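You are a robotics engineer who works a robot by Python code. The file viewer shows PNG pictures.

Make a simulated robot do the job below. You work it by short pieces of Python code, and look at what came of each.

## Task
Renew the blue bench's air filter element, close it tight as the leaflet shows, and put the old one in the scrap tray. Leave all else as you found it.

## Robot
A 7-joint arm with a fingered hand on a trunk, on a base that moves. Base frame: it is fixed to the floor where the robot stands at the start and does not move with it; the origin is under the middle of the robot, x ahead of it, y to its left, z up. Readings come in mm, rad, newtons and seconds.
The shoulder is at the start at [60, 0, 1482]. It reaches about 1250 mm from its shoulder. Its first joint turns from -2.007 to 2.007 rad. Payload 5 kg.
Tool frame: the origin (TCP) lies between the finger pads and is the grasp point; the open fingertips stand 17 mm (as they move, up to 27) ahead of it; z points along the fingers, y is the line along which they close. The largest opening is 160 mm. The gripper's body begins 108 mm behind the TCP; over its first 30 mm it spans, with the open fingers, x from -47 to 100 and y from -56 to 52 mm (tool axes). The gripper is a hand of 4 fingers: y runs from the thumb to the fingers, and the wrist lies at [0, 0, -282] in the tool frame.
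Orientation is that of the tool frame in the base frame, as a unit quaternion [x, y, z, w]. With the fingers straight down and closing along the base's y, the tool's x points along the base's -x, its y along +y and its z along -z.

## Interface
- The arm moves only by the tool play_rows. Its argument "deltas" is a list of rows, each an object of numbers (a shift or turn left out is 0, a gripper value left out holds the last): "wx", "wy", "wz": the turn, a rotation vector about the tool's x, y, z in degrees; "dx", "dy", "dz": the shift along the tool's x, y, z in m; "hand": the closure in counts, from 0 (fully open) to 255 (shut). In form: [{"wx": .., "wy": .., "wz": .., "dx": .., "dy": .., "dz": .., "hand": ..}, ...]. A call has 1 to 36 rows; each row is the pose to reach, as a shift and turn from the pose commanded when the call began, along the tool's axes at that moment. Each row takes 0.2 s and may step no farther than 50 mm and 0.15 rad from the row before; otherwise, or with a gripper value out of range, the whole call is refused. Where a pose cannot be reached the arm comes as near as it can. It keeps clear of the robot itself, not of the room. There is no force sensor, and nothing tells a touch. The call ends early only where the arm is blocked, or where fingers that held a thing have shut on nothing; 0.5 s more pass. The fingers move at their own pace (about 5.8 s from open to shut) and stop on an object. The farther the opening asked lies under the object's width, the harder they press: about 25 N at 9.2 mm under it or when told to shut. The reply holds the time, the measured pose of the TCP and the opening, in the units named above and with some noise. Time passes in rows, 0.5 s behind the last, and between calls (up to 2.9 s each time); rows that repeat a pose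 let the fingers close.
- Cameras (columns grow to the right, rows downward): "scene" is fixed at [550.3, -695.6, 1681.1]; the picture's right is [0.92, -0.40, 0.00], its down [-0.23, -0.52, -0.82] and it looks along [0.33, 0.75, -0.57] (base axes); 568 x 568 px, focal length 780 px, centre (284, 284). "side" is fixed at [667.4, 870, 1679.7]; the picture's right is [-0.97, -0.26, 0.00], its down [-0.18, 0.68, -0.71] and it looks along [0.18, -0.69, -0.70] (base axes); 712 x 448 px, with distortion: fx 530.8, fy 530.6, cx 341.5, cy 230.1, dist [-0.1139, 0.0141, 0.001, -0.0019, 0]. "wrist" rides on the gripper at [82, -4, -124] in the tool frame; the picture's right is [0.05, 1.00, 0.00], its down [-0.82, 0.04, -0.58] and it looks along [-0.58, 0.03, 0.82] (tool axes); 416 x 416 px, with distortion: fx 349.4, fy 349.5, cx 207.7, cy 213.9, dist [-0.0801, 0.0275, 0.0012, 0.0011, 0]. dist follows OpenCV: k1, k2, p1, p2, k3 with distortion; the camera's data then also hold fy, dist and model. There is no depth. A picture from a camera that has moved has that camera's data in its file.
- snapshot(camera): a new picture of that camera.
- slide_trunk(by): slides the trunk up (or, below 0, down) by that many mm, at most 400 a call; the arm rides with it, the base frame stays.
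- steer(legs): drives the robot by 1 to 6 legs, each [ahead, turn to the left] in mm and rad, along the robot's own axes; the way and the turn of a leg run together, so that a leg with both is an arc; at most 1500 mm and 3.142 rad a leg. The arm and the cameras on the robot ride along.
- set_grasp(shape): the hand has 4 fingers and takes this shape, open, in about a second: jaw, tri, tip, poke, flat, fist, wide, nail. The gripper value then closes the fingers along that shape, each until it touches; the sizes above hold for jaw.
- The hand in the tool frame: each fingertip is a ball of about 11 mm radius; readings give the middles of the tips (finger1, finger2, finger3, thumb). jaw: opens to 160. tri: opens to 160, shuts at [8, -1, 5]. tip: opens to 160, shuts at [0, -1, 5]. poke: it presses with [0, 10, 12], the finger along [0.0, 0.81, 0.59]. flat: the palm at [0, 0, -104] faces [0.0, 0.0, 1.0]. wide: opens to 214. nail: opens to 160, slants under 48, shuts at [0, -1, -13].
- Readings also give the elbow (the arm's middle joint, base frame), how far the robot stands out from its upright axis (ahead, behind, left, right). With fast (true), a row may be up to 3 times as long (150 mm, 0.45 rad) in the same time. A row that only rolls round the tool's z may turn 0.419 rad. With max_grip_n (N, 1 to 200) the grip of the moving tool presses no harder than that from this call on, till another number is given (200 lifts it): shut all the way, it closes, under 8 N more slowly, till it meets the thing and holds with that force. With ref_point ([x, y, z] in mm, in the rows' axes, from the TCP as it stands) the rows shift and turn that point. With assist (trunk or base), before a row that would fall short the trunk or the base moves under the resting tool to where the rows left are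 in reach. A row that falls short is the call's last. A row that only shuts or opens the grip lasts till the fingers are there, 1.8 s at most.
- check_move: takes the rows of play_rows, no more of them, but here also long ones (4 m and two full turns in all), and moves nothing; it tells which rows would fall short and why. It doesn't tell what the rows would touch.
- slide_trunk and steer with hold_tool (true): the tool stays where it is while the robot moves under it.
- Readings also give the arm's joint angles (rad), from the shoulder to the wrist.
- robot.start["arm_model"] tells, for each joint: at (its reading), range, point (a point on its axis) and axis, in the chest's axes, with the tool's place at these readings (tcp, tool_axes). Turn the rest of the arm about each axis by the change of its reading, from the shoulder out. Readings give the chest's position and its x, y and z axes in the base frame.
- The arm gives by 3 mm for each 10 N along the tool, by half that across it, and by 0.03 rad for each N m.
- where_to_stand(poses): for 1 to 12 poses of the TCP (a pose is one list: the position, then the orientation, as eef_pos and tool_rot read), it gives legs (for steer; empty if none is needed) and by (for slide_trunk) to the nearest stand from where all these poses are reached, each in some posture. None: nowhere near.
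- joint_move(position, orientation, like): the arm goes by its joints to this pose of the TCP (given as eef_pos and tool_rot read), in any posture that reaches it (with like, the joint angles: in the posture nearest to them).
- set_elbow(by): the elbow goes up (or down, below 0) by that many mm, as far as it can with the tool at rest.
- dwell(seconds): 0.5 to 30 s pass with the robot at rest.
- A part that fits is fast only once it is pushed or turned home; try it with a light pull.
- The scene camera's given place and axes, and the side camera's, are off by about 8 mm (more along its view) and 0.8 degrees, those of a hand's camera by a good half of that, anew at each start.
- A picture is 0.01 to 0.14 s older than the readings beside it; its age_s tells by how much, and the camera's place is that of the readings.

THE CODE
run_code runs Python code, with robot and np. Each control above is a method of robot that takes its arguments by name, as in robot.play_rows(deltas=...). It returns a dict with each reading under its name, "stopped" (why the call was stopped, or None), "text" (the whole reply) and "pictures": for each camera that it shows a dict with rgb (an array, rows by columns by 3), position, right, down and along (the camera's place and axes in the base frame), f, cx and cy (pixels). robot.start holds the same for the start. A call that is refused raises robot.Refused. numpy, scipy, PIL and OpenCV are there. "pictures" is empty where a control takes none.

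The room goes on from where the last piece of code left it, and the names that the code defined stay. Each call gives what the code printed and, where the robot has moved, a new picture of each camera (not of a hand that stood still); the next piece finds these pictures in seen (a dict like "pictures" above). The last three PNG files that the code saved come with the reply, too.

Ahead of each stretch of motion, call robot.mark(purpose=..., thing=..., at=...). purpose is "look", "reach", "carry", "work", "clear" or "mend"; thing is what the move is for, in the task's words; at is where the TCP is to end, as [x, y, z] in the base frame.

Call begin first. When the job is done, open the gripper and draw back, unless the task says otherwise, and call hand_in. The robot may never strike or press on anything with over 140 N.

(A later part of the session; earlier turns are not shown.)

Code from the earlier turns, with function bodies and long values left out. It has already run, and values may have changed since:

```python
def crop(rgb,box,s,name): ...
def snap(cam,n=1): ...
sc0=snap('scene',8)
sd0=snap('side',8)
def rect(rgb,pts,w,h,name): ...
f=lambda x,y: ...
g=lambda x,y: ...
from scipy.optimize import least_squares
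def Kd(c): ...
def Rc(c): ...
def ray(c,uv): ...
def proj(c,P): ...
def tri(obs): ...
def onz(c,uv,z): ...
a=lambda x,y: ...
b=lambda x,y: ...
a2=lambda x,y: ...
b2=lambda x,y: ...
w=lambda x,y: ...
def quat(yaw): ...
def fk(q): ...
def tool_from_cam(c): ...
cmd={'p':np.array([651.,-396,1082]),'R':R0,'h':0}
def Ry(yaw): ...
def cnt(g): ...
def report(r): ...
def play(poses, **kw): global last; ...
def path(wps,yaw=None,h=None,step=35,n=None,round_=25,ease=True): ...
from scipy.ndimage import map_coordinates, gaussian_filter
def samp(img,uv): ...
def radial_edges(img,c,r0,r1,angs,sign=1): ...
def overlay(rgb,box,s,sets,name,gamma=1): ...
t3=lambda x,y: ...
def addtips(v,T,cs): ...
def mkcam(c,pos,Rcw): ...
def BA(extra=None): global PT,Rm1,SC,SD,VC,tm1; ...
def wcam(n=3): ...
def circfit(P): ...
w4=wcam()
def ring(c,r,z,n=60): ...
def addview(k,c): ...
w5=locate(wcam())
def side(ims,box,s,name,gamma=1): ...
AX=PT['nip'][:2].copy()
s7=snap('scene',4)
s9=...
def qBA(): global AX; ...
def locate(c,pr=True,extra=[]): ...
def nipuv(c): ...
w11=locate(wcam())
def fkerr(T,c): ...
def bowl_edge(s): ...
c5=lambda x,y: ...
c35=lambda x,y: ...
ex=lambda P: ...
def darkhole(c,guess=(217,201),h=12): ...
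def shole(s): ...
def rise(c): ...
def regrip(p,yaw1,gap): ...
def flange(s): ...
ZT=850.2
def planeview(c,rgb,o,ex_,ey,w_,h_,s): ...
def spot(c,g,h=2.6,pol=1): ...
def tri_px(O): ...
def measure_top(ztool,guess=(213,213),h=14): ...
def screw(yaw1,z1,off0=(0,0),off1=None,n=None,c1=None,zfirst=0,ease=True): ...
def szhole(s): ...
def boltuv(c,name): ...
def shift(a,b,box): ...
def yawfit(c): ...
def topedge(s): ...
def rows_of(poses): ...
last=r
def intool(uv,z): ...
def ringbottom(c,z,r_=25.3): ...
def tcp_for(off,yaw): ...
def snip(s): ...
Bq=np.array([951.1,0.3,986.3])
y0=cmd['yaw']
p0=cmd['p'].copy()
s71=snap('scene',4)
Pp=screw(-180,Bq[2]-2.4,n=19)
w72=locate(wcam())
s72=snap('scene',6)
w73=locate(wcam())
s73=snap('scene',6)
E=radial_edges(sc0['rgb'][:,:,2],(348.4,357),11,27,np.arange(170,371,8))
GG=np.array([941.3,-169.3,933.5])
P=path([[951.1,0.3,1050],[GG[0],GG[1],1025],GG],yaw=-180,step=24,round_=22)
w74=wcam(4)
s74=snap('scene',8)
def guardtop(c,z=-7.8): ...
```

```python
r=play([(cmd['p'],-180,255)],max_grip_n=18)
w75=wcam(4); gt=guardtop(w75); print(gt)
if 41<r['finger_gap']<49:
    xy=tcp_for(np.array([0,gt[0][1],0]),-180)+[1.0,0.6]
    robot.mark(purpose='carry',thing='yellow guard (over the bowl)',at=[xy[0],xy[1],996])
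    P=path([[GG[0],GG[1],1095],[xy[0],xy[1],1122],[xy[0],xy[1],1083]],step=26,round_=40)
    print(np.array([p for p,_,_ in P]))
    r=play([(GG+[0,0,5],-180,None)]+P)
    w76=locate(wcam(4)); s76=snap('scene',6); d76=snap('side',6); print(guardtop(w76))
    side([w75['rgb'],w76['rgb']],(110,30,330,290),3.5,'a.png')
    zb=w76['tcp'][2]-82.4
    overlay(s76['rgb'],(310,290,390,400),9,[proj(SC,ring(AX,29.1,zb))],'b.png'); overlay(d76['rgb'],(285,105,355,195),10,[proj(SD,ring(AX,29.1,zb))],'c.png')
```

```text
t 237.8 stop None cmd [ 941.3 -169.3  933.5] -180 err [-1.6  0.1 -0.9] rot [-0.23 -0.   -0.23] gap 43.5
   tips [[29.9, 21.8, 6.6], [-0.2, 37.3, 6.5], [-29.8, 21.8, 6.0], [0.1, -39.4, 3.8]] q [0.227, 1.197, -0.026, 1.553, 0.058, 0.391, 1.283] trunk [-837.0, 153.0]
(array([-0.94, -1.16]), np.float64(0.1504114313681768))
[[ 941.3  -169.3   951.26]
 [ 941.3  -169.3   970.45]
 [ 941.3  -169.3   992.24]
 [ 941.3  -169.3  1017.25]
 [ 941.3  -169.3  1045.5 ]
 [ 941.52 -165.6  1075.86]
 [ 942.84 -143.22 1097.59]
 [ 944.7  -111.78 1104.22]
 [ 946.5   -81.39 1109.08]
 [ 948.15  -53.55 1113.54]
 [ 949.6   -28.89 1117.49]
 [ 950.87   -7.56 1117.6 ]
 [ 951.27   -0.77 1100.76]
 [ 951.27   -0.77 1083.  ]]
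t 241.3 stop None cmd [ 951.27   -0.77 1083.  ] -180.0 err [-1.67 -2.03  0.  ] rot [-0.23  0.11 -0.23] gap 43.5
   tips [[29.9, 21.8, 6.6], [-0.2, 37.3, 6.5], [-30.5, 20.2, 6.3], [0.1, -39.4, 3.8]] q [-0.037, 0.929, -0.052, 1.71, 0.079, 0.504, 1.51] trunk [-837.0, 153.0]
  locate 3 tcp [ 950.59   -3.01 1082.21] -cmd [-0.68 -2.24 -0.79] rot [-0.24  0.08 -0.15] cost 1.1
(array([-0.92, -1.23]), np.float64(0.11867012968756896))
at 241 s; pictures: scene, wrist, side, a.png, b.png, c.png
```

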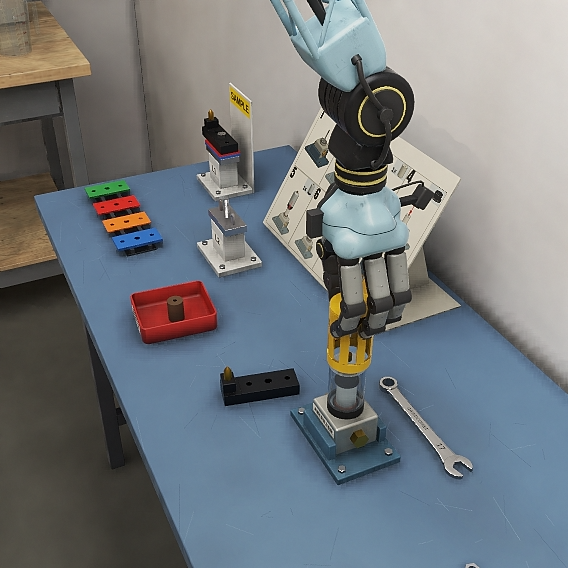

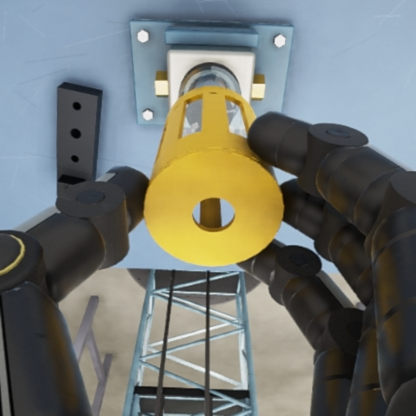

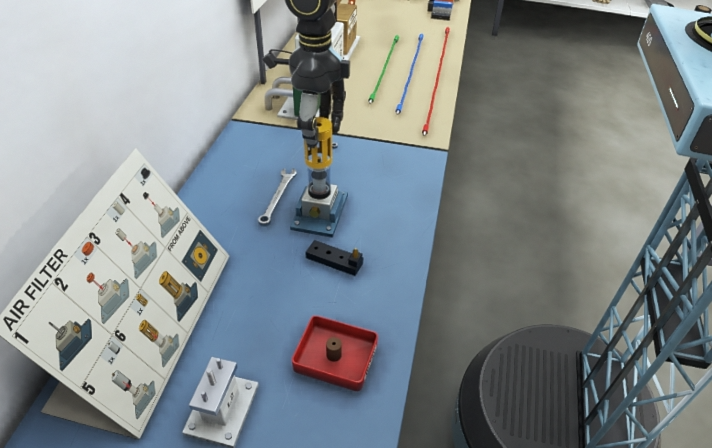

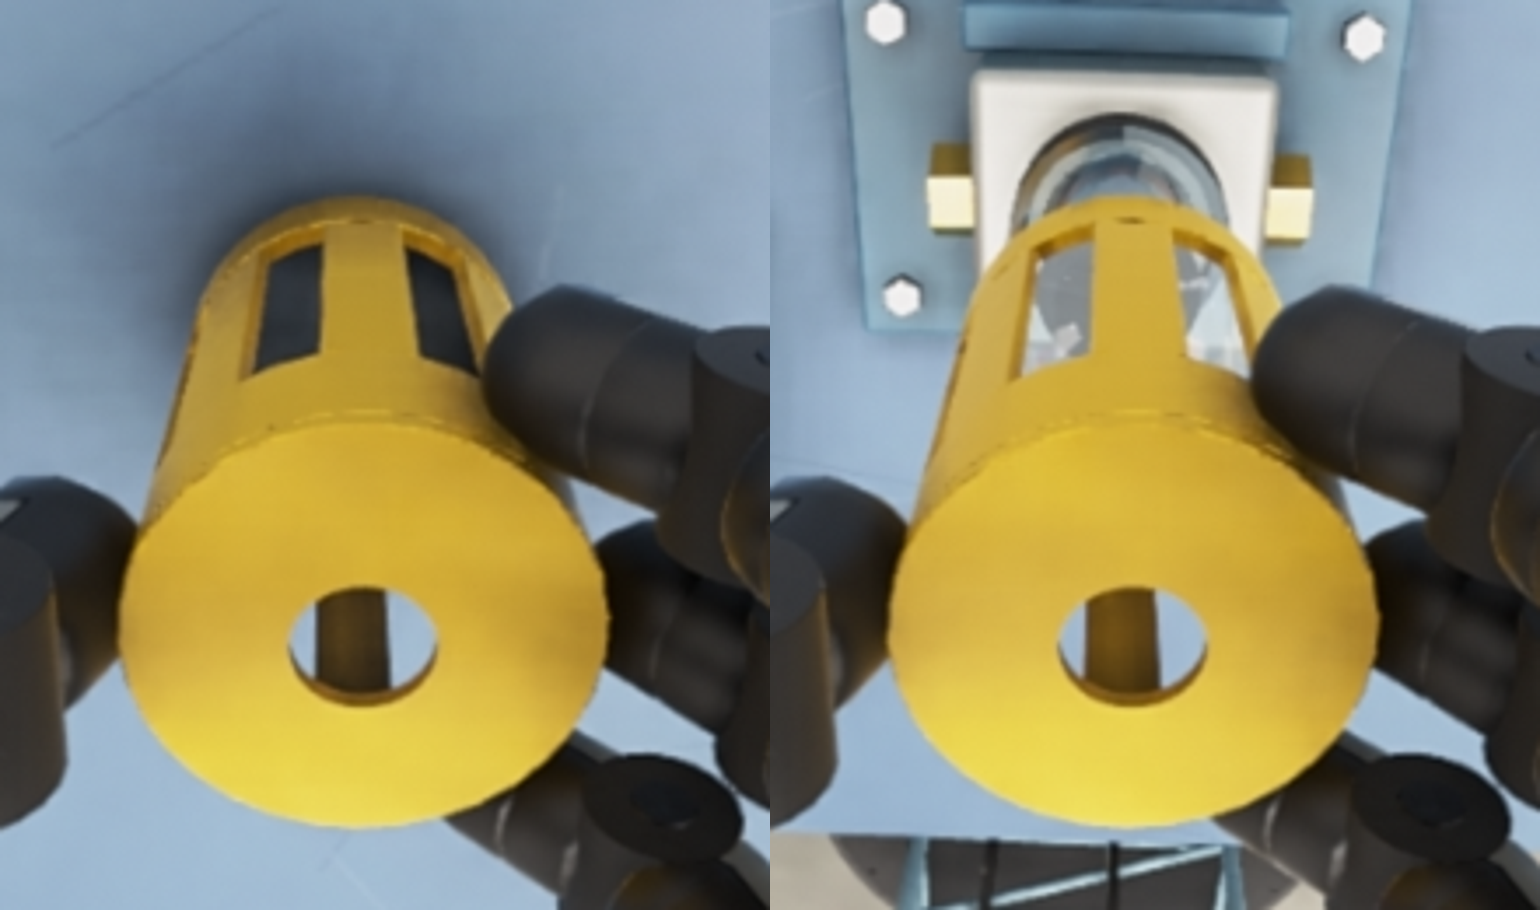

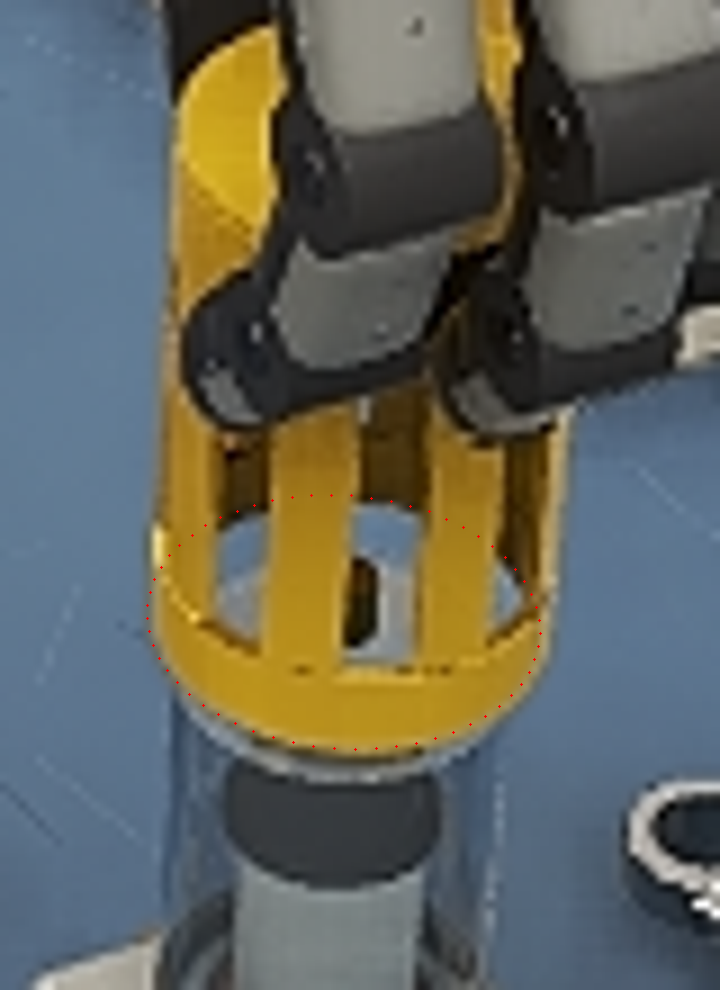

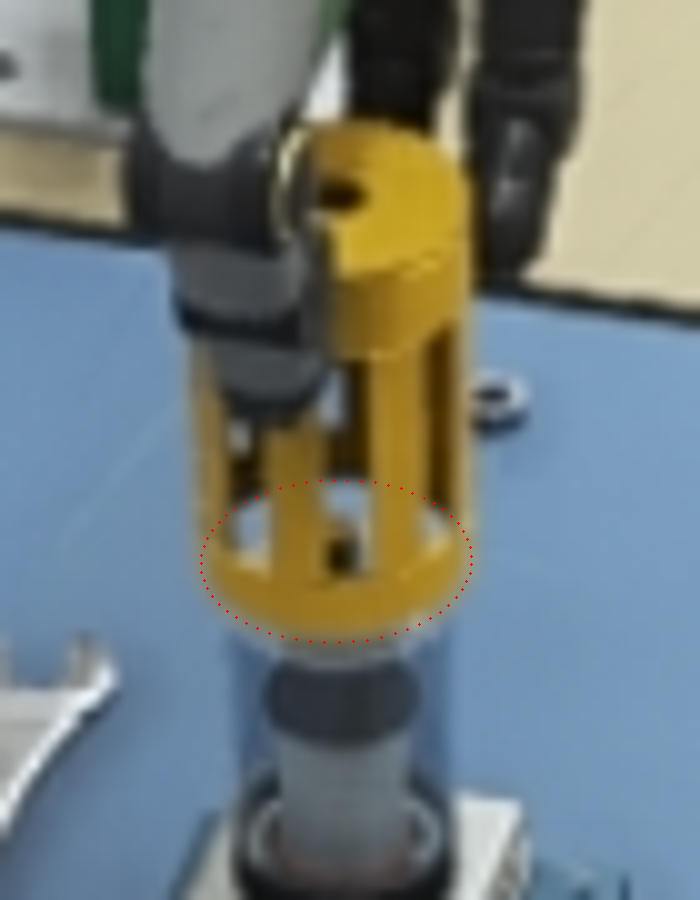

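```python
def rim_edges(c,cam,cen,z,r_,angs,chan):
    out=[]
    for A in np.radians(angs):
        d=np.array([np.cos(A),np.sin(A),0]); rr=np.arange(r_-5,r_+5,.05); U=proj(cam,np.r_[cen,z]+rr[:,None]*d); v=gaussian_filter(samp(chan,U),6)
        out.append(U[np.argmax(v<(v[:20].mean()+v[-20:].mean())/2)])
    return np.array(out)
def yel(c): im=c['rgb']; return (im[:,:,0]-im[:,:,2])
def fit_rim(items,z0,r_=29.1):
    Es=[(cam,rim_edges(c,cam,AX,z0,r_,np.arange(a0-h,a0+h,5),yel(c)),s) for c,cam,a0,h,s in items]
    s=least_squares(lambda x:np.concatenate([(np.linalg.norm(np.array([onz(cam,e,x[2]) for e in E])[:,:2]-x[:2],axis=1)-r_)/sg for cam,E,sg in Es]+[[(x[2]-z0)/.3]]),[*AX,z0],loss='soft_l1')
    return s.x-np.r_[AX,0],np.median(np.abs(s.fun))
print('orig',fit_rim([(w4,VC['w4'],180,45,.3),(sc0,SC,240,75,.5),(sd0,SD,108,75,.8)],913.3))
print('now',fit_rim([(w76,w76,0,45,.3),(s76,SC,240,75,.5),(d76,SD,108,75,.8)],zb))
print('now wrist',fit_rim([(w76,w76,0,45,.3)],zb),'orig wrist',fit_rim([(w4,VC['w4'],180,45,.3)],913.3))
print('top',w76['tcp']+w76['R'].apply([-.92,-1.23,-7.8])-np.r_[AX,0])
```

```text
orig (array([ -0.05,  -0.17, 913.11]), np.float64(0.1533360373494519))
now (array([  0.57,  -0.82, 999.7 ]), np.float64(0.2149620861159581))
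now wrist (array([  0.61,  -1.03, 999.83]), np.float64(0.21965199441818112)) orig wrist (array([ -0.11,  -0.09, 913.29]), np.float64(0.1746983172149778))
top [  -0.58   -1.53 1090.  ]
at 241 s; pictures: none, as the robot has not moved
```

```python
p=cmd['p']+[-.5,1.0,0]
r=play([(p+[0,0,-d],-180,None) for d in (2.5,5,8,11,14)])
w77=locate(wcam(3)); g77=guardtop(w77); print(g77)
ez=w77['tcp'][2]-cmd['p'][2]
if ez<1.2 and np.abs(g77[0]-[-.92,-1.23]).max()<1.5:
    tgt=np.array([p[0]+.4,p[1]+.2,995.6])
    r=play(path([tgt+[0,0,14]],n=7)+[(tgt+[0,0,d],-180,None) for d in (9,5,2,0)])
    w78=locate(wcam(4)); s78=snap('scene',4); print(guardtop(w78))
    side([w5['rgb'],w78['rgb']],(110,30,330,290),3.5,'a.png'); side([sc0['rgb'],s78['rgb']],(315,330,385,430),10,'b.png')
```

```text
t 242.6 stop None cmd [ 950.77    0.23 1069.  ] -180 err [-1.37 -0.53 -0.1 ] rot [-0.23 -0.   -0.23] gap 43.5
   tips [[29.9, 21.8, 6.6], [-0.2, 37.3, 6.5], [-30.5, 20.2, 6.3], [0.1, -39.4, 3.8]] q [-0.04, 0.951, -0.052, 1.705, 0.082, 0.487, 1.51] trunk [-837.0, 153.0]
  locate 3 tcp [ 949.67   -0.84 1068.42] -cmd [-1.1  -1.07 -0.58] rot [-0.25 -0.02 -0.17] cost 0.7
(array([-0.94, -1.18]), np.float64(0.13295498956731322))
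t 245.2 stop None cmd [951.17   0.43 995.6 ] -180 err [-1.37 -0.33 -0.6 ] rot [-0.    0.11 -0.11] gap 43.2
   tips [[29.9, 21.8, 6.6], [-0.2, 37.3, 6.5], [-30.5, 20.2, 6.3], [0.1, -39.4, 3.8]] q [-0.024, 1.077, -0.033, 1.649, 0.073, 0.415, 1.513] trunk [-837.0, 153.0]
  locate 3 tcp [950.55  -1.32 995.32] -cmd [-0.61 -1.75 -0.28] rot [-0.03  0.09 -0.08] cost 1.6
(array([-1.12, -1.13]), np.float64(0.14350672053567948))
at 245 s; pictures: scene, wrist, side, a.png, b.png
```

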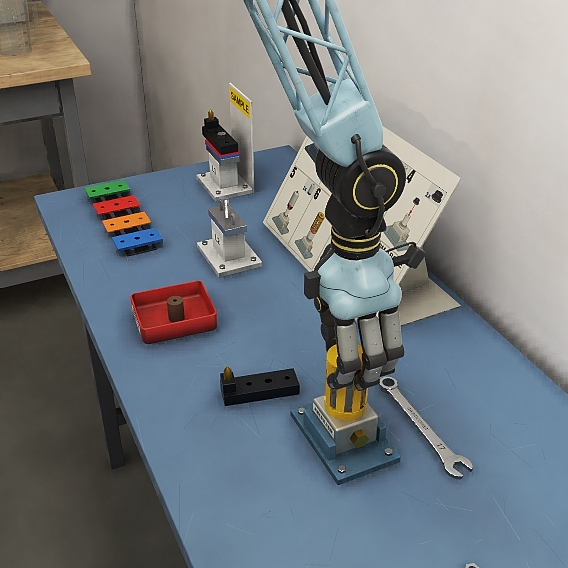

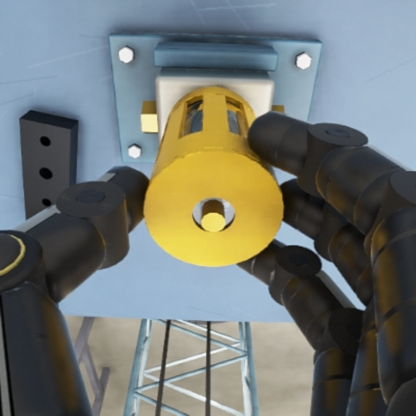

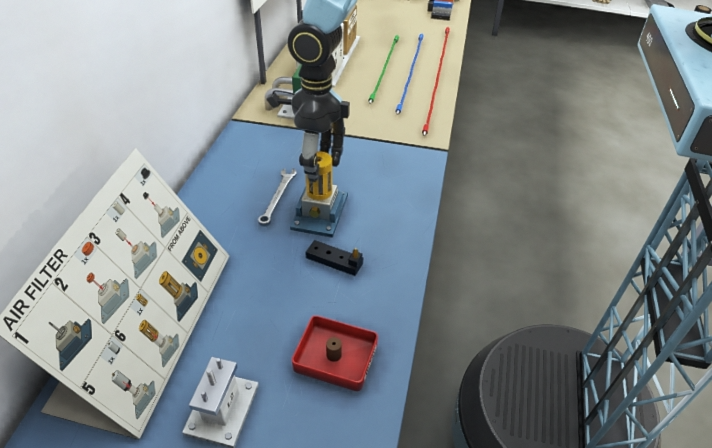

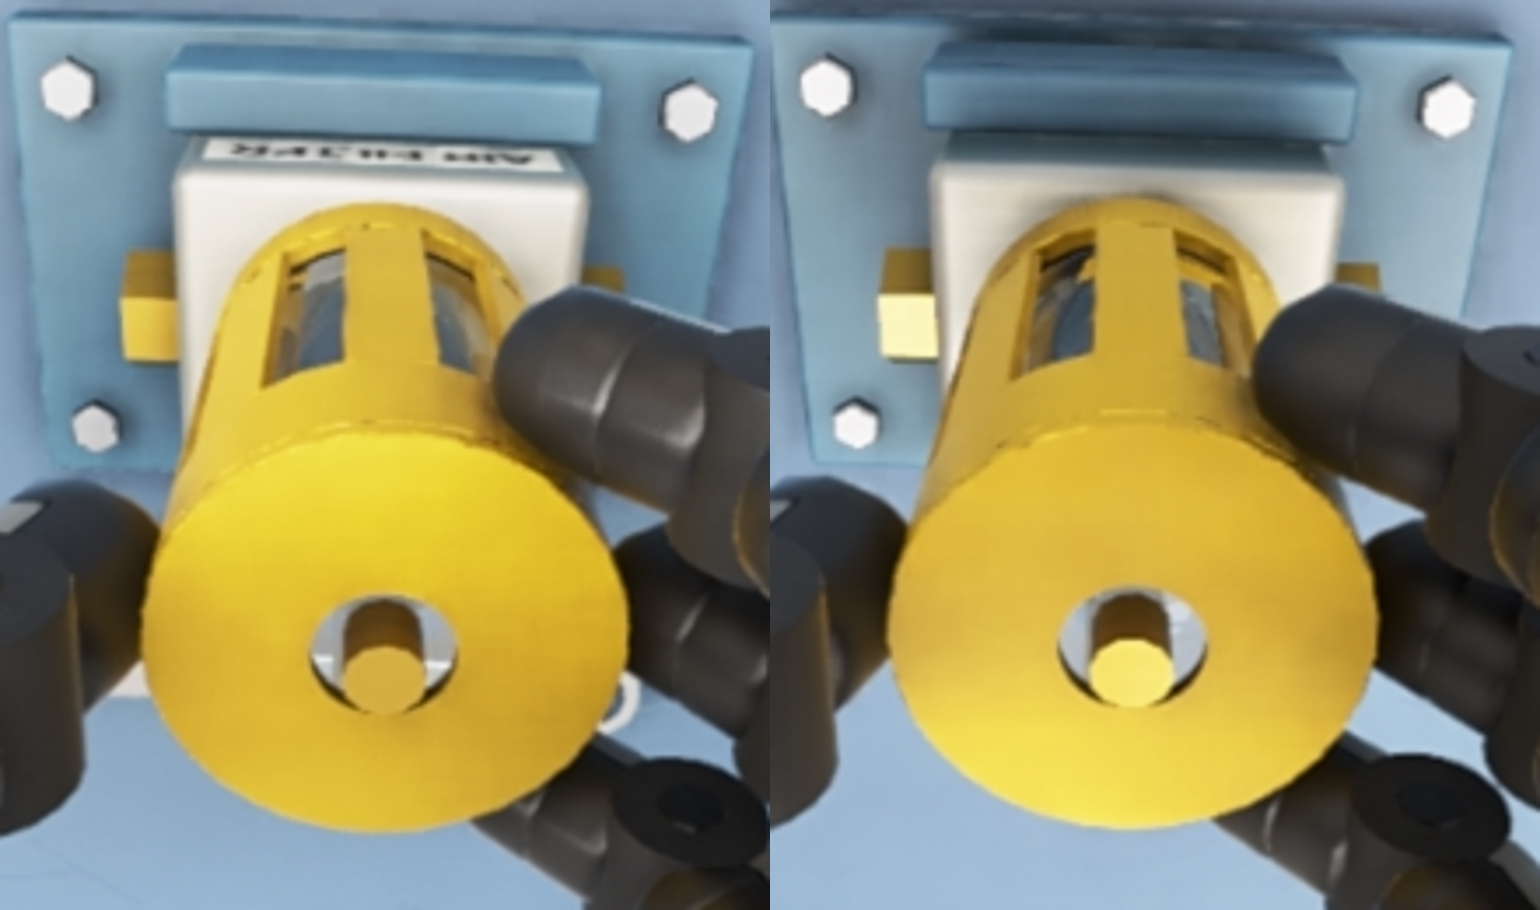

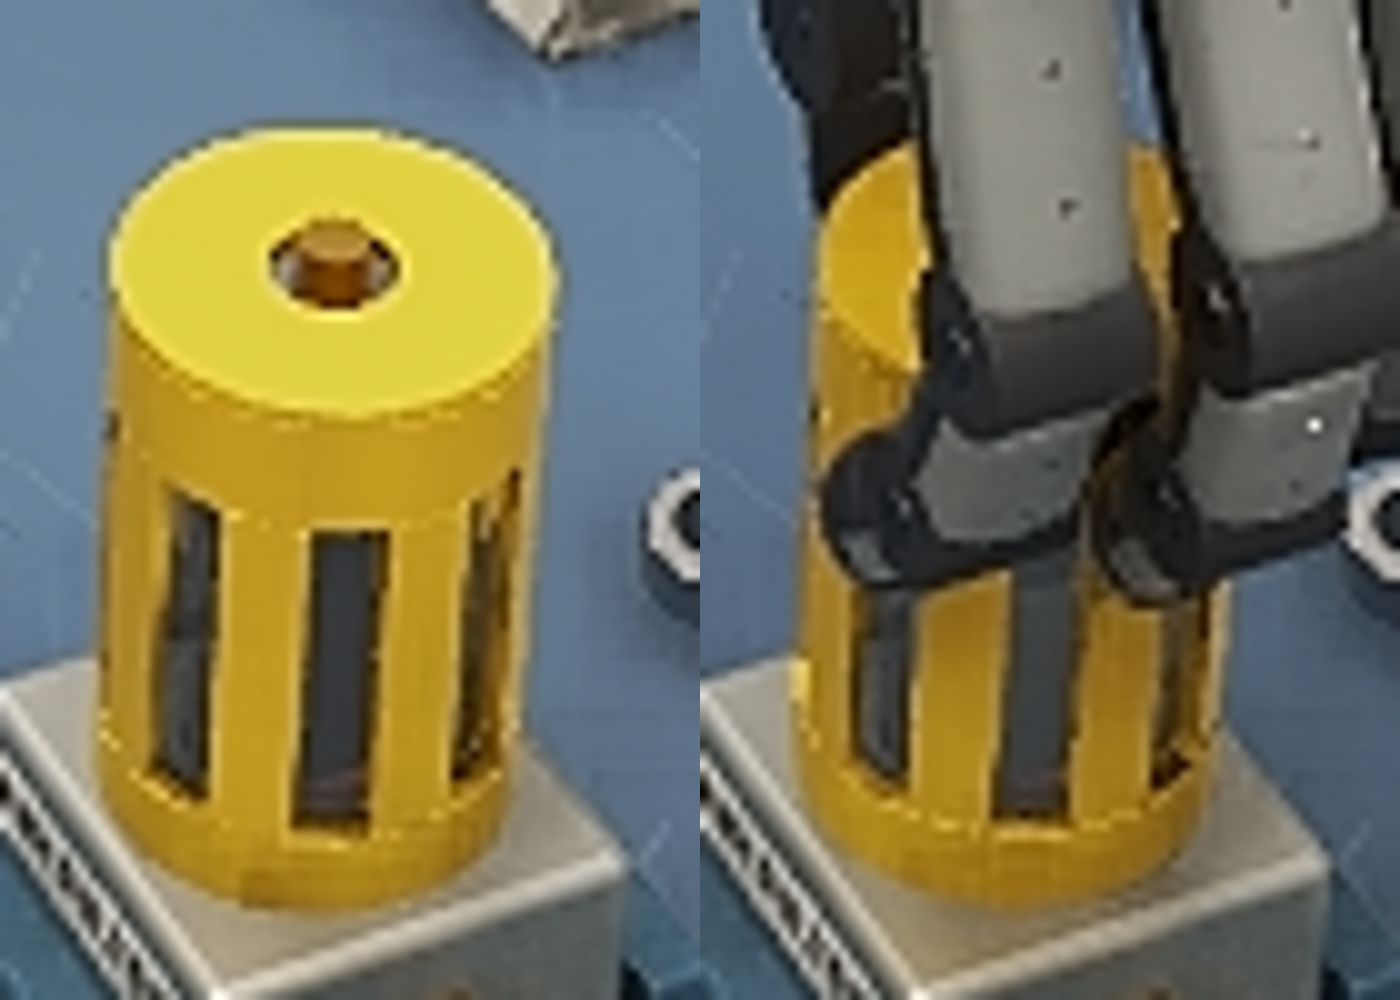

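```python
print(cmd)
a=snap('scene',4); b=snap('side',4); c=snap('wrist',2)
from PIL import Image
side([sc0['rgb'],a['rgb']],(0,0,568,568),1,'a.png')
side([sd0['rgb'],b['rgb']],(0,0,712,448),1,'b.png')
crop(c['rgb'],(0,0,416,416),2,'c.png')
```

```text
{'p': array([951.17,   0.43, 995.6 ]), 'R': Rotation.from_matrix(array([[ 1.,  0.,  0.],
                            [ 0., -1.,  0.],
                            [ 0.,  0., -1.]])), 'h': 255, 'yaw': -180}
at 245 s; pictures: a.png, b.png, c.png
```

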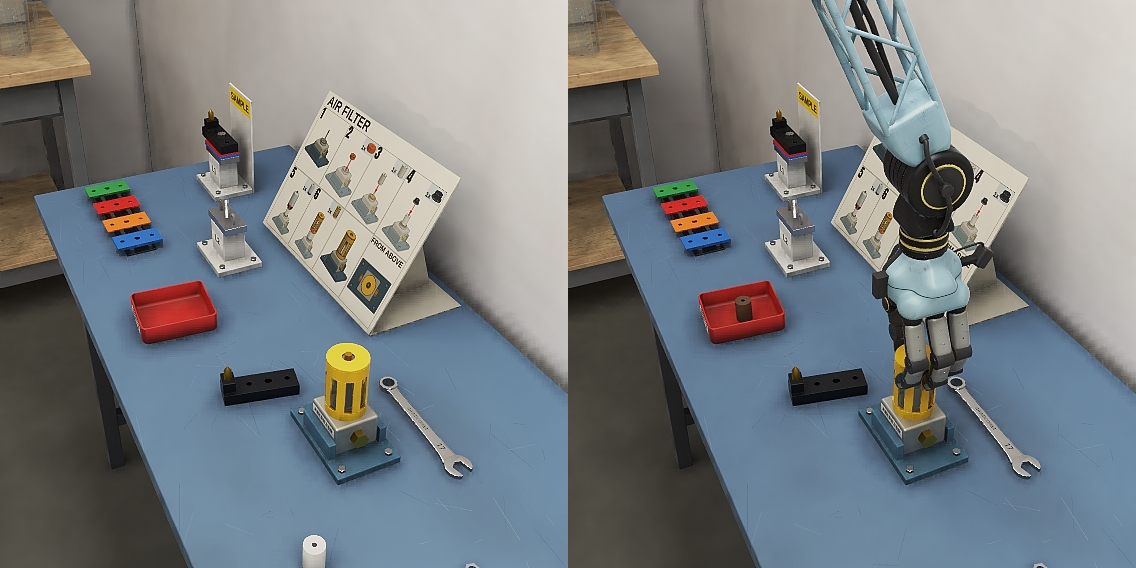

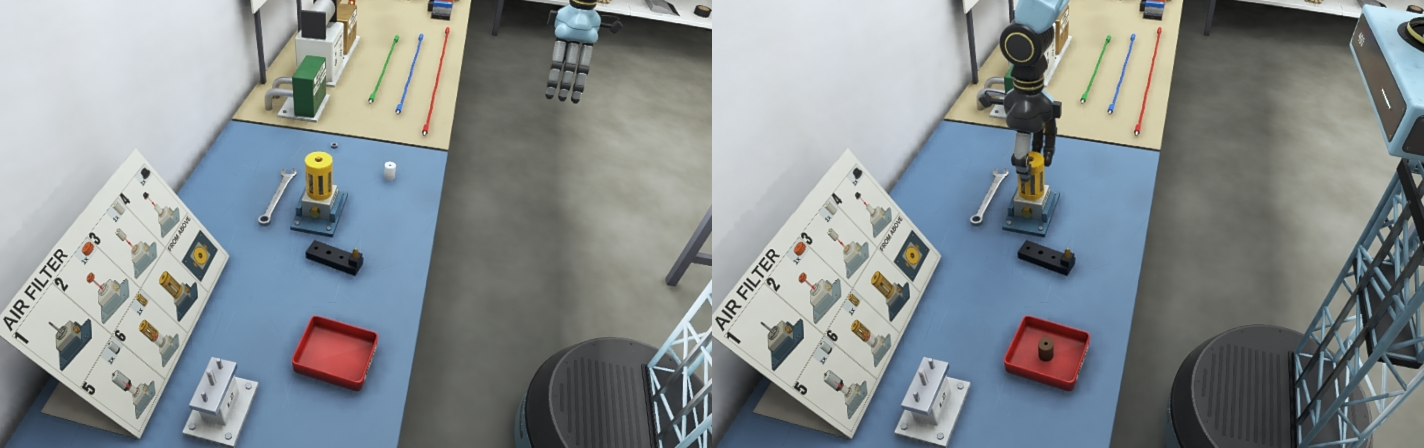

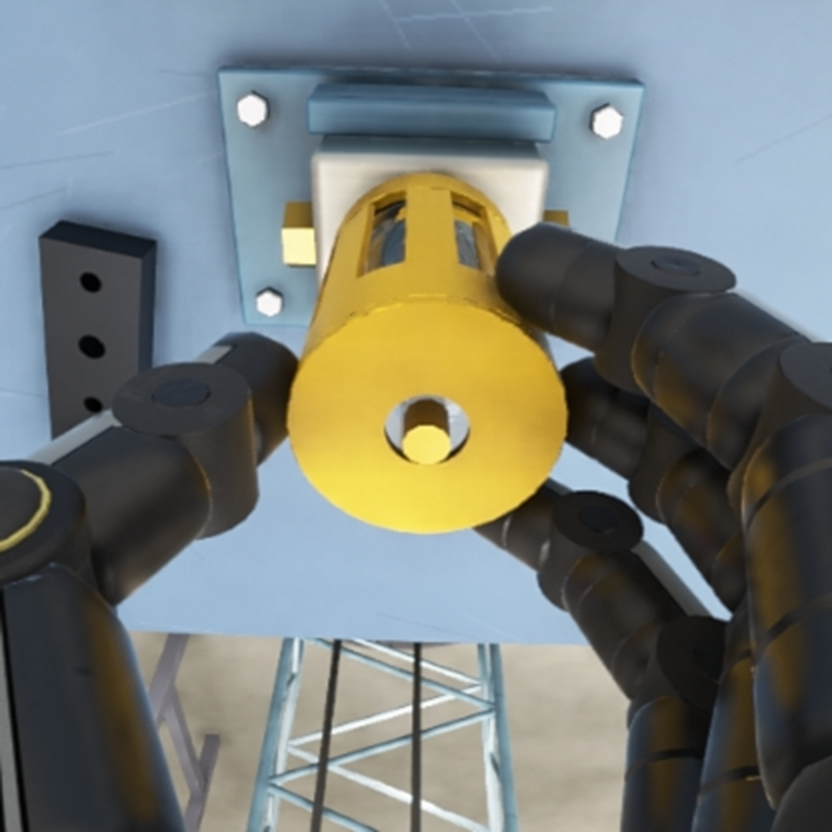

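```python
robot.mark(purpose='work',thing='yellow guard',at=[951.17,0.43,992.0])
r=play([(np.array([951.17,0.43,993.8]),-180,None),(np.array([951.17,0.43,992.0]),-180,None)])
print(r['text'])
c2=snap('wrist',2)
side([c['rgb'],c2['rgb']],(100,20,330,290),3,'c.png')
```

```text
t 245.8 stop None cmd [951.17   0.43 992.  ] -180 err [-1.47 -0.53  3.5 ] rot [-0.11 -0.   -0.11] gap 43.2
   tips [[29.9, 21.8, 6.6], [-0.2, 37.3, 6.5], [-30.5, 20.2, 6.3], [0.1, -39.4, 3.8]] q [-0.026, 1.079, -0.035, 1.651, 0.075, 0.412, 1.513] trunk [-837.0, 153.0]
clock: 245.8
eef_pos: [949.7, -0.1, 995.5]
tool_rot: [1.0, -0.001, 0.0, 0.001]
finger_gap: 43.2
shape: jaw
fingertips: [[29.9, 21.8, 6.6], [-0.2, 37.3, 6.5], [-30.5, 20.2, 6.3], [0.1, -39.4, 3.8]]
joint angles: [-0.026, 1.079, -0.035, 1.651, 0.075, 0.412, 1.513]
elbow: [725.3, 10.4, 1683.0]
joints allow a turn about the tool's z of: [2.269, -5.411]
trunk travel left (down, up): [-837.0, 153.0]
robot x, y, heading: [207.7, 1.3, 0.005]
stands out: [851.0, 310.0, 350.0, 350.0]
chest position: [203.8, -0.1, 1483.4]
chest axes: [[1.0, 0.0, 0.0002], [0.0, 1.0, 0.0], [-0.0002, 0.0, 1.0]]
at 246 s; pictures: scene, wrist, side, c.png
```

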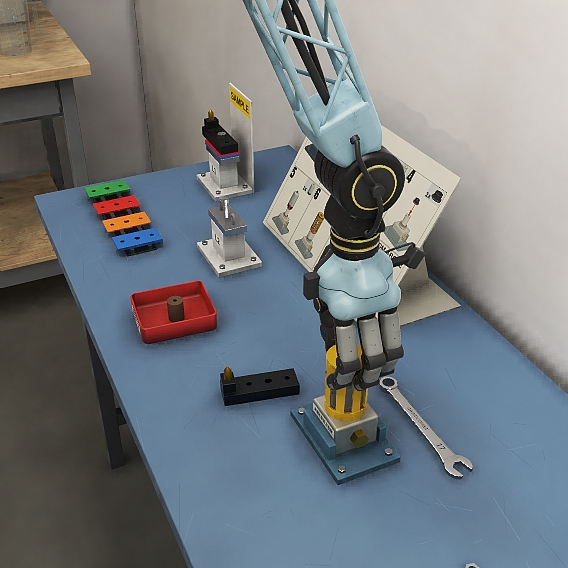

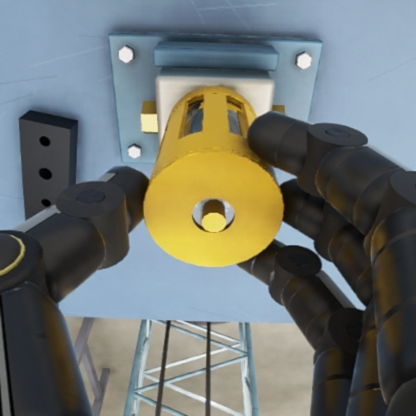

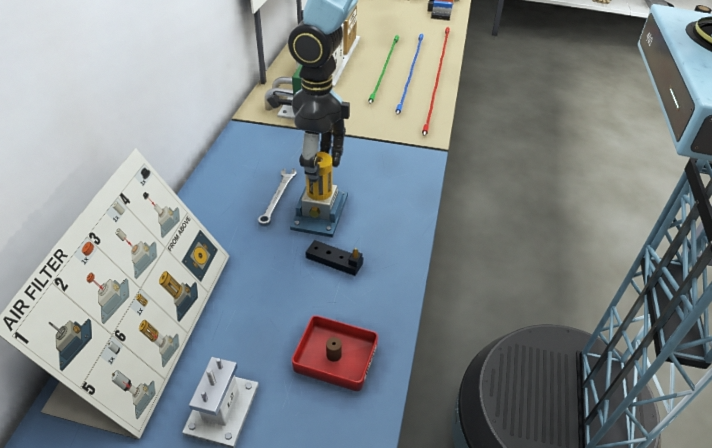

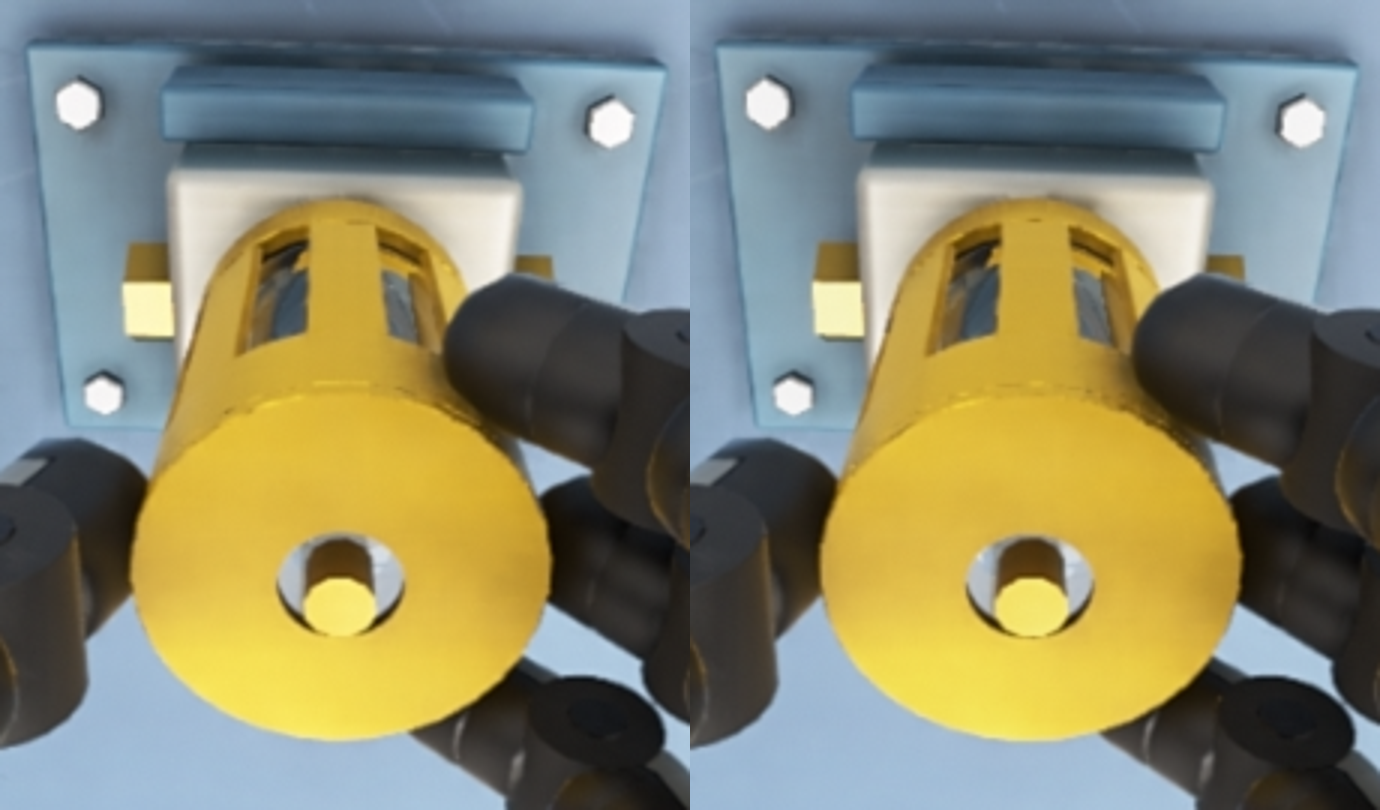

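```python
robot.mark(purpose='clear',thing='yellow guard',at=[830,0,1150])
p=np.array([951.17,0.43,995.6])
r=play([(p,-180,cnt(85))]*6)
print(r['fingertips'])
```

```text
t 247.5 stop None cmd [951.17   0.43 995.6 ] -180 err [-0.87 -0.23 -0.9 ] rot [ 0.11  0.   -0.11] gap 89.0
   tips [[29.2, 52.1, 6.0], [0.1, 55.9, 6.3], [-30.2, 52.7, 6.3], [0.2, -59.0, 3.8]] q [-0.023, 1.077, -0.031, 1.651, 0.077, 0.414, 1.51] trunk [-837.0, 153.0]
[[29.2, 52.1, 6.0], [0.1, 55.9, 6.3], [-30.2, 52.7, 6.3], [0.2, -59.0, 3.8]]
at 247 s; pictures: scene, wrist, side
```

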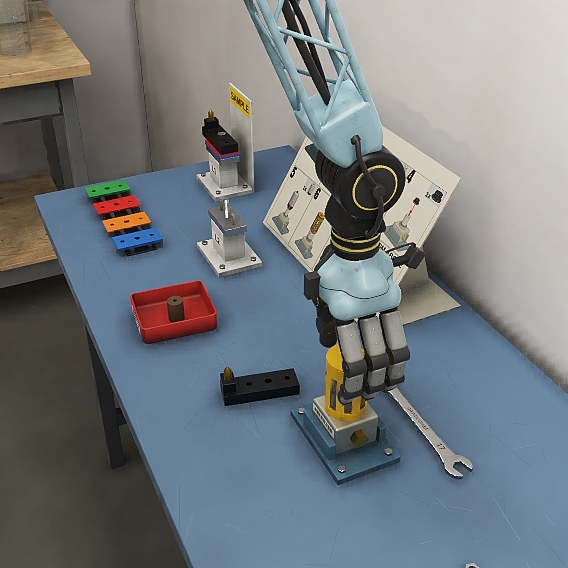

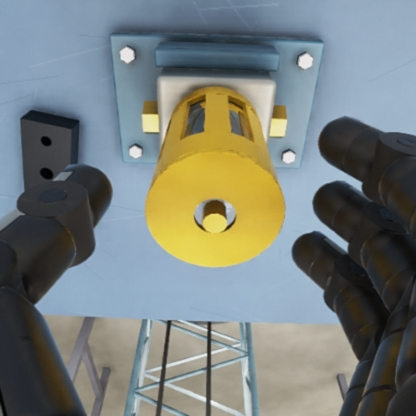

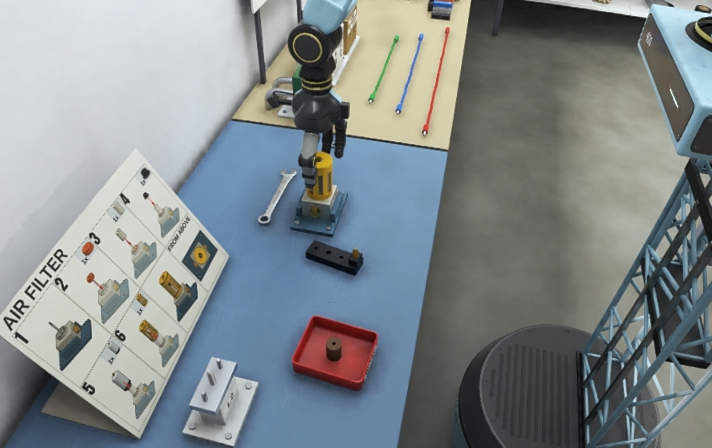

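```python
robot.mark(purpose='clear',thing='yellow guard',at=[810,0,1180])
r=play(path([[951,0,1085],[810,0,1180]],h=0,step=28,round_=35))
a=snap('scene',6); b=snap('side',6)
side([sc0['rgb'],a['rgb']],(285,330,410,490),6,'a.png')
side([sd0['rgb'],b['rgb']],(250,130,410,285),5,'b.png')
crop(sc0['rgb'],(255,85,470,340),5,'c.png')
```

```text
t 250.0 stop None cmd [ 810.    0. 1180.] -180.0 err [-0.6  0.7  0.3] rot [ 0.11 -0.11 -0.11] gap 160.1
   tips [[29.7, 90.7, 7.0], [0.0, 91.3, 6.2], [-29.7, 90.5, 6.0], [-0.1, -93.0, 4.2]] q [-0.035, 0.609, -0.044, 2.126, 0.07, 0.405, 1.51] trunk [-837.0, 153.0]
at 250 s; pictures: scene, wrist, side, a.png, b.png, c.png
```

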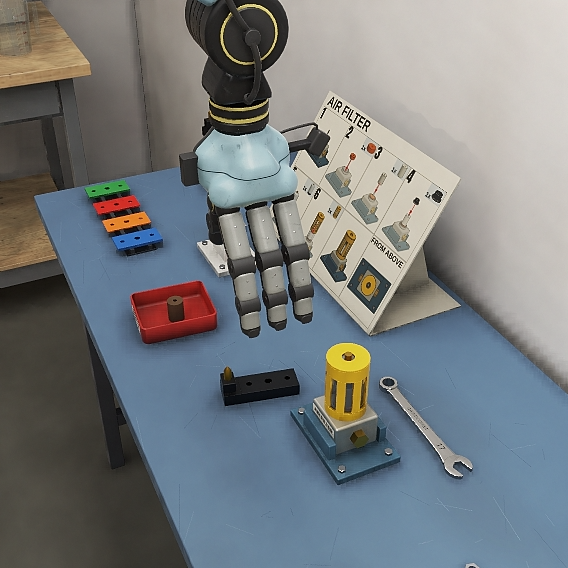

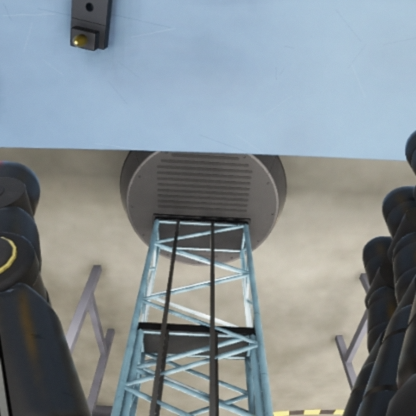

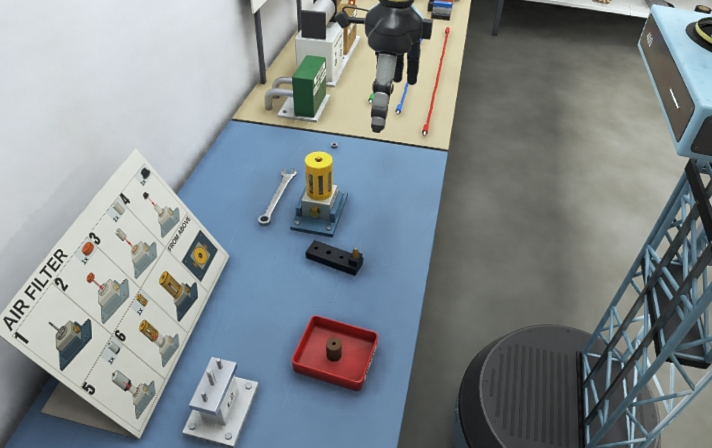

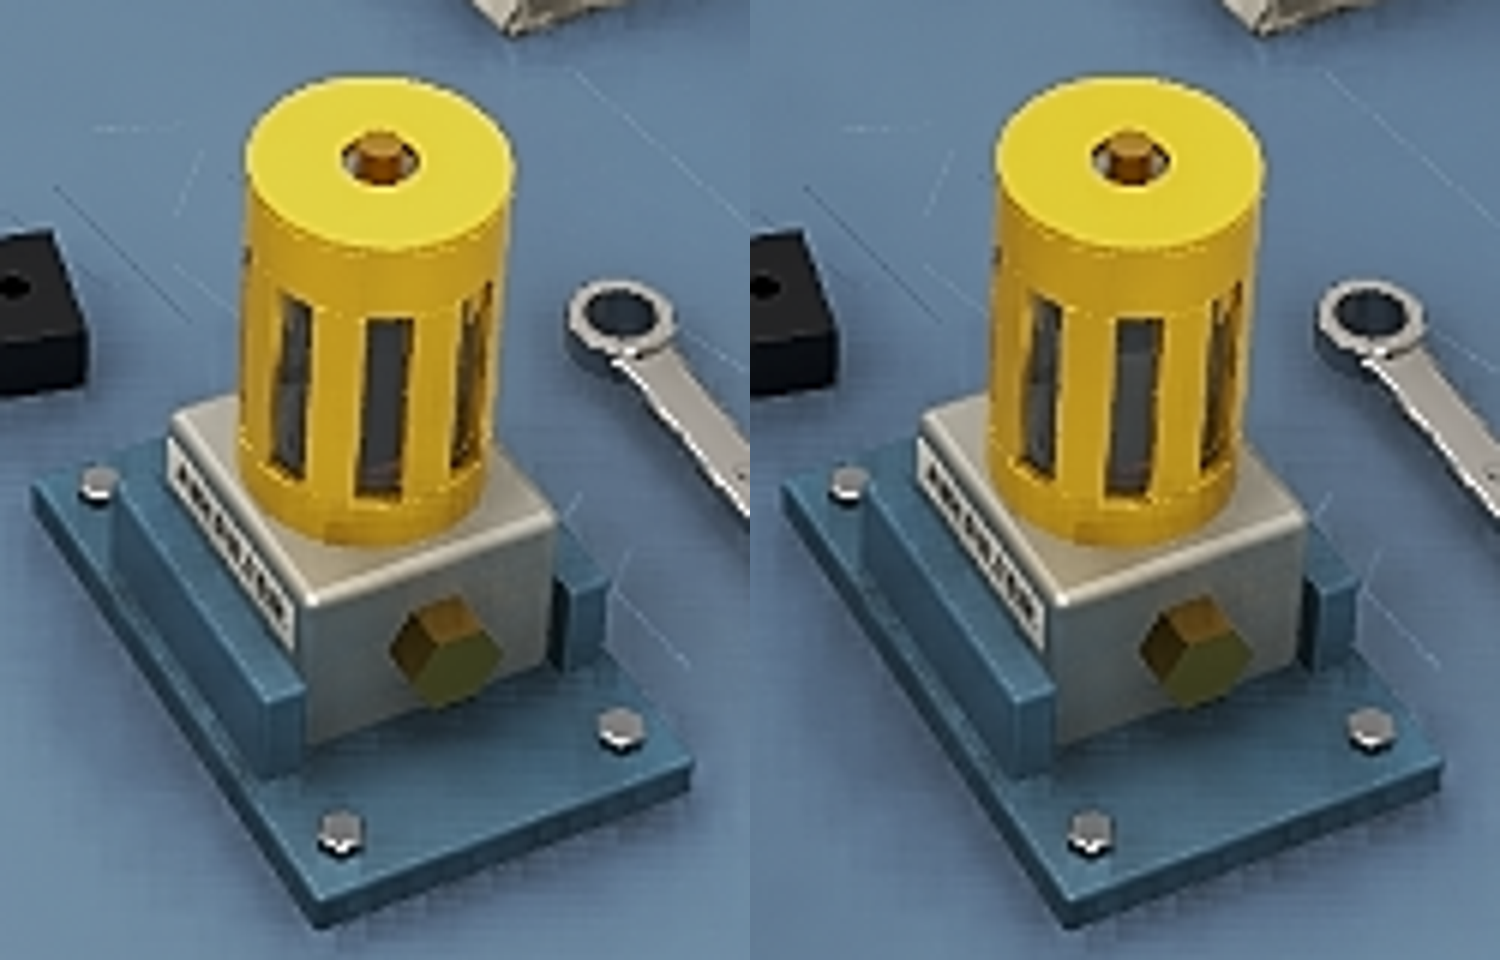

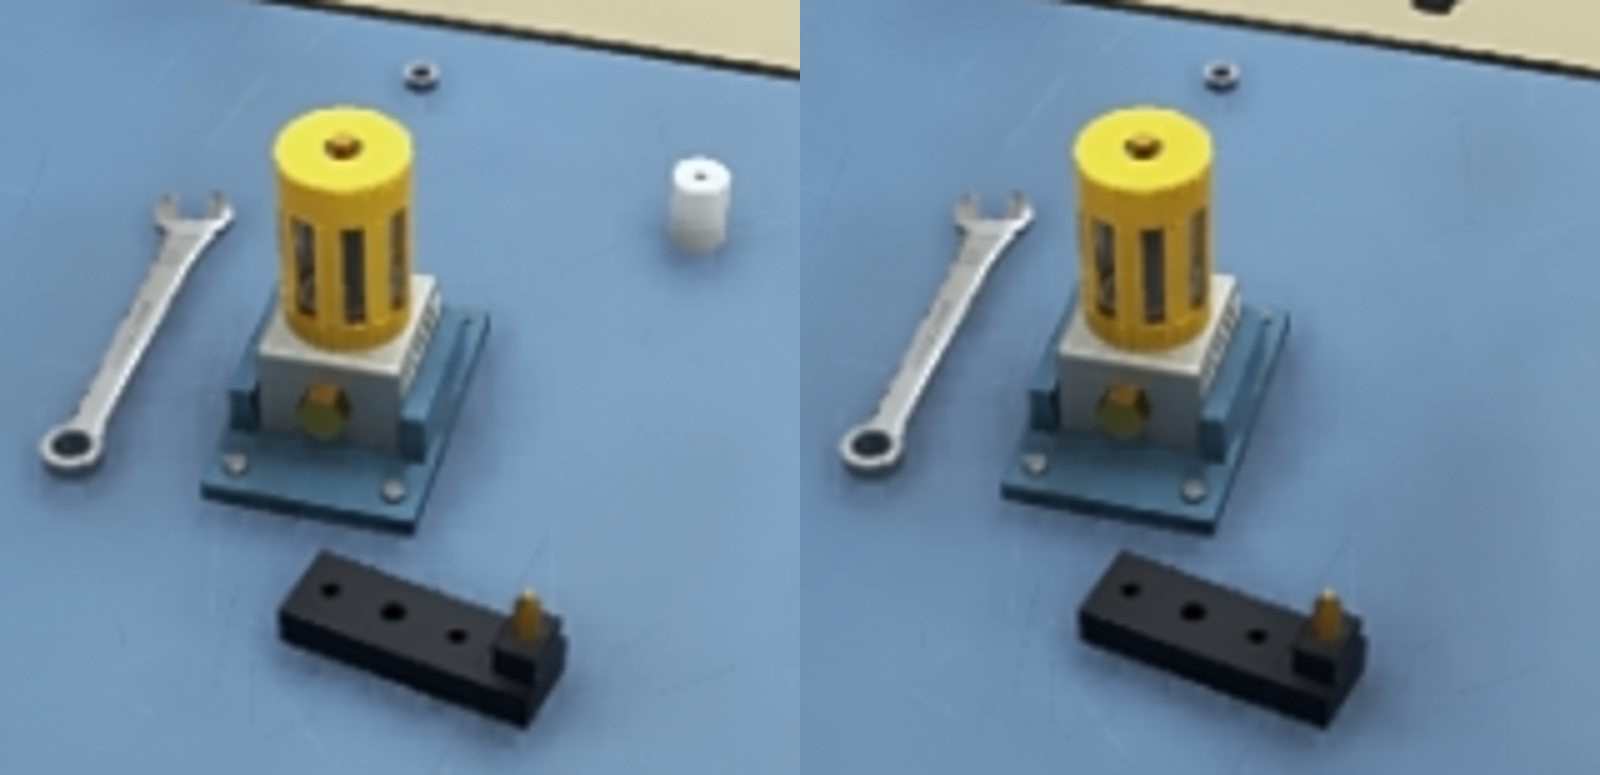

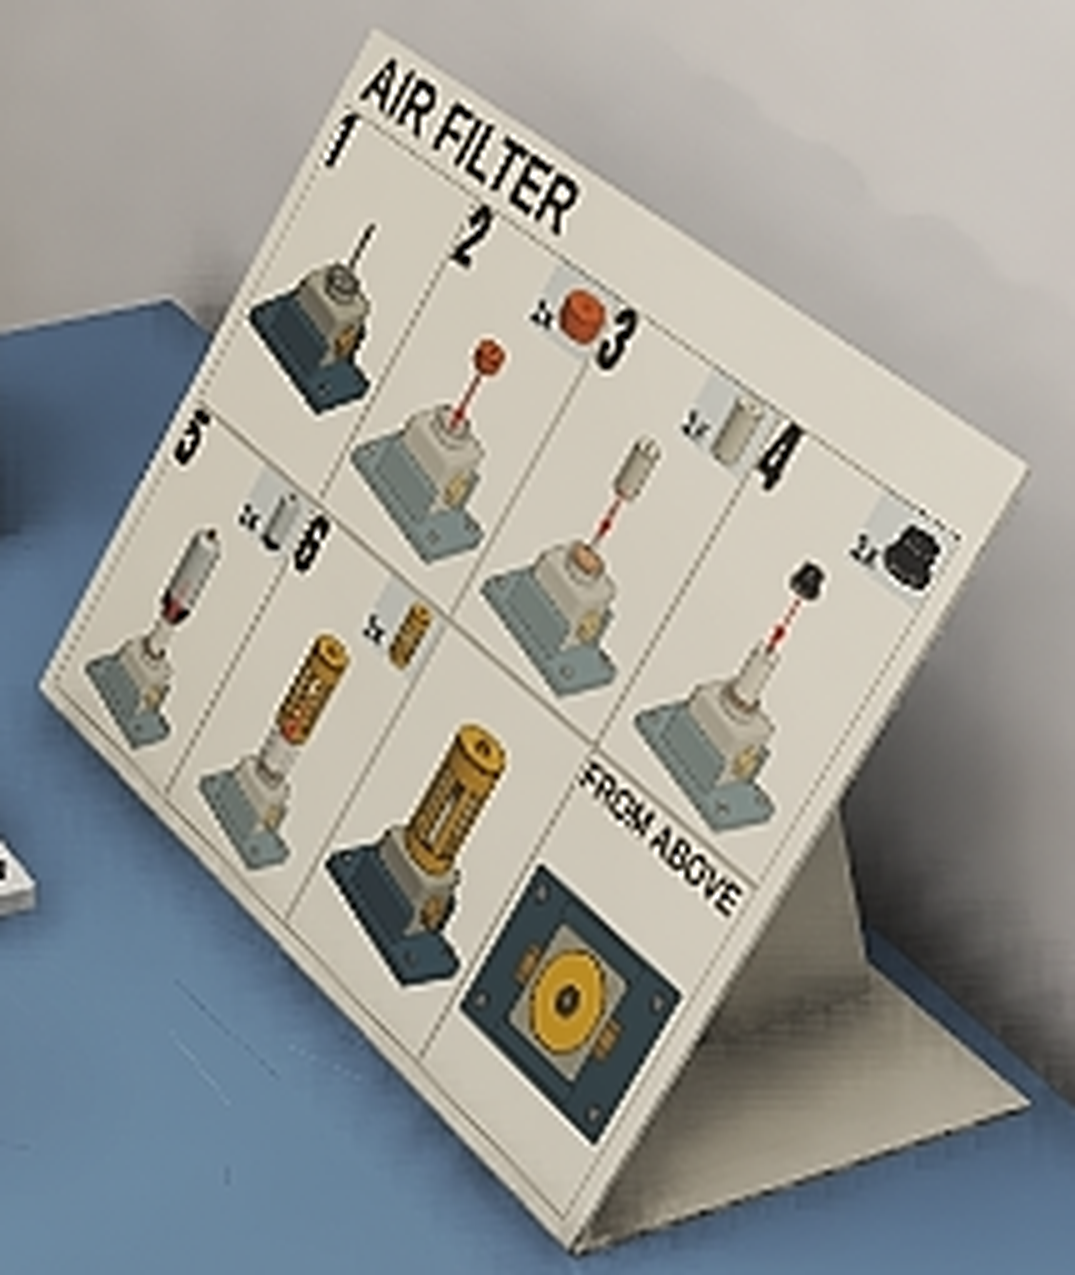

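Request:
hand_in()

```text
Handed in.
```

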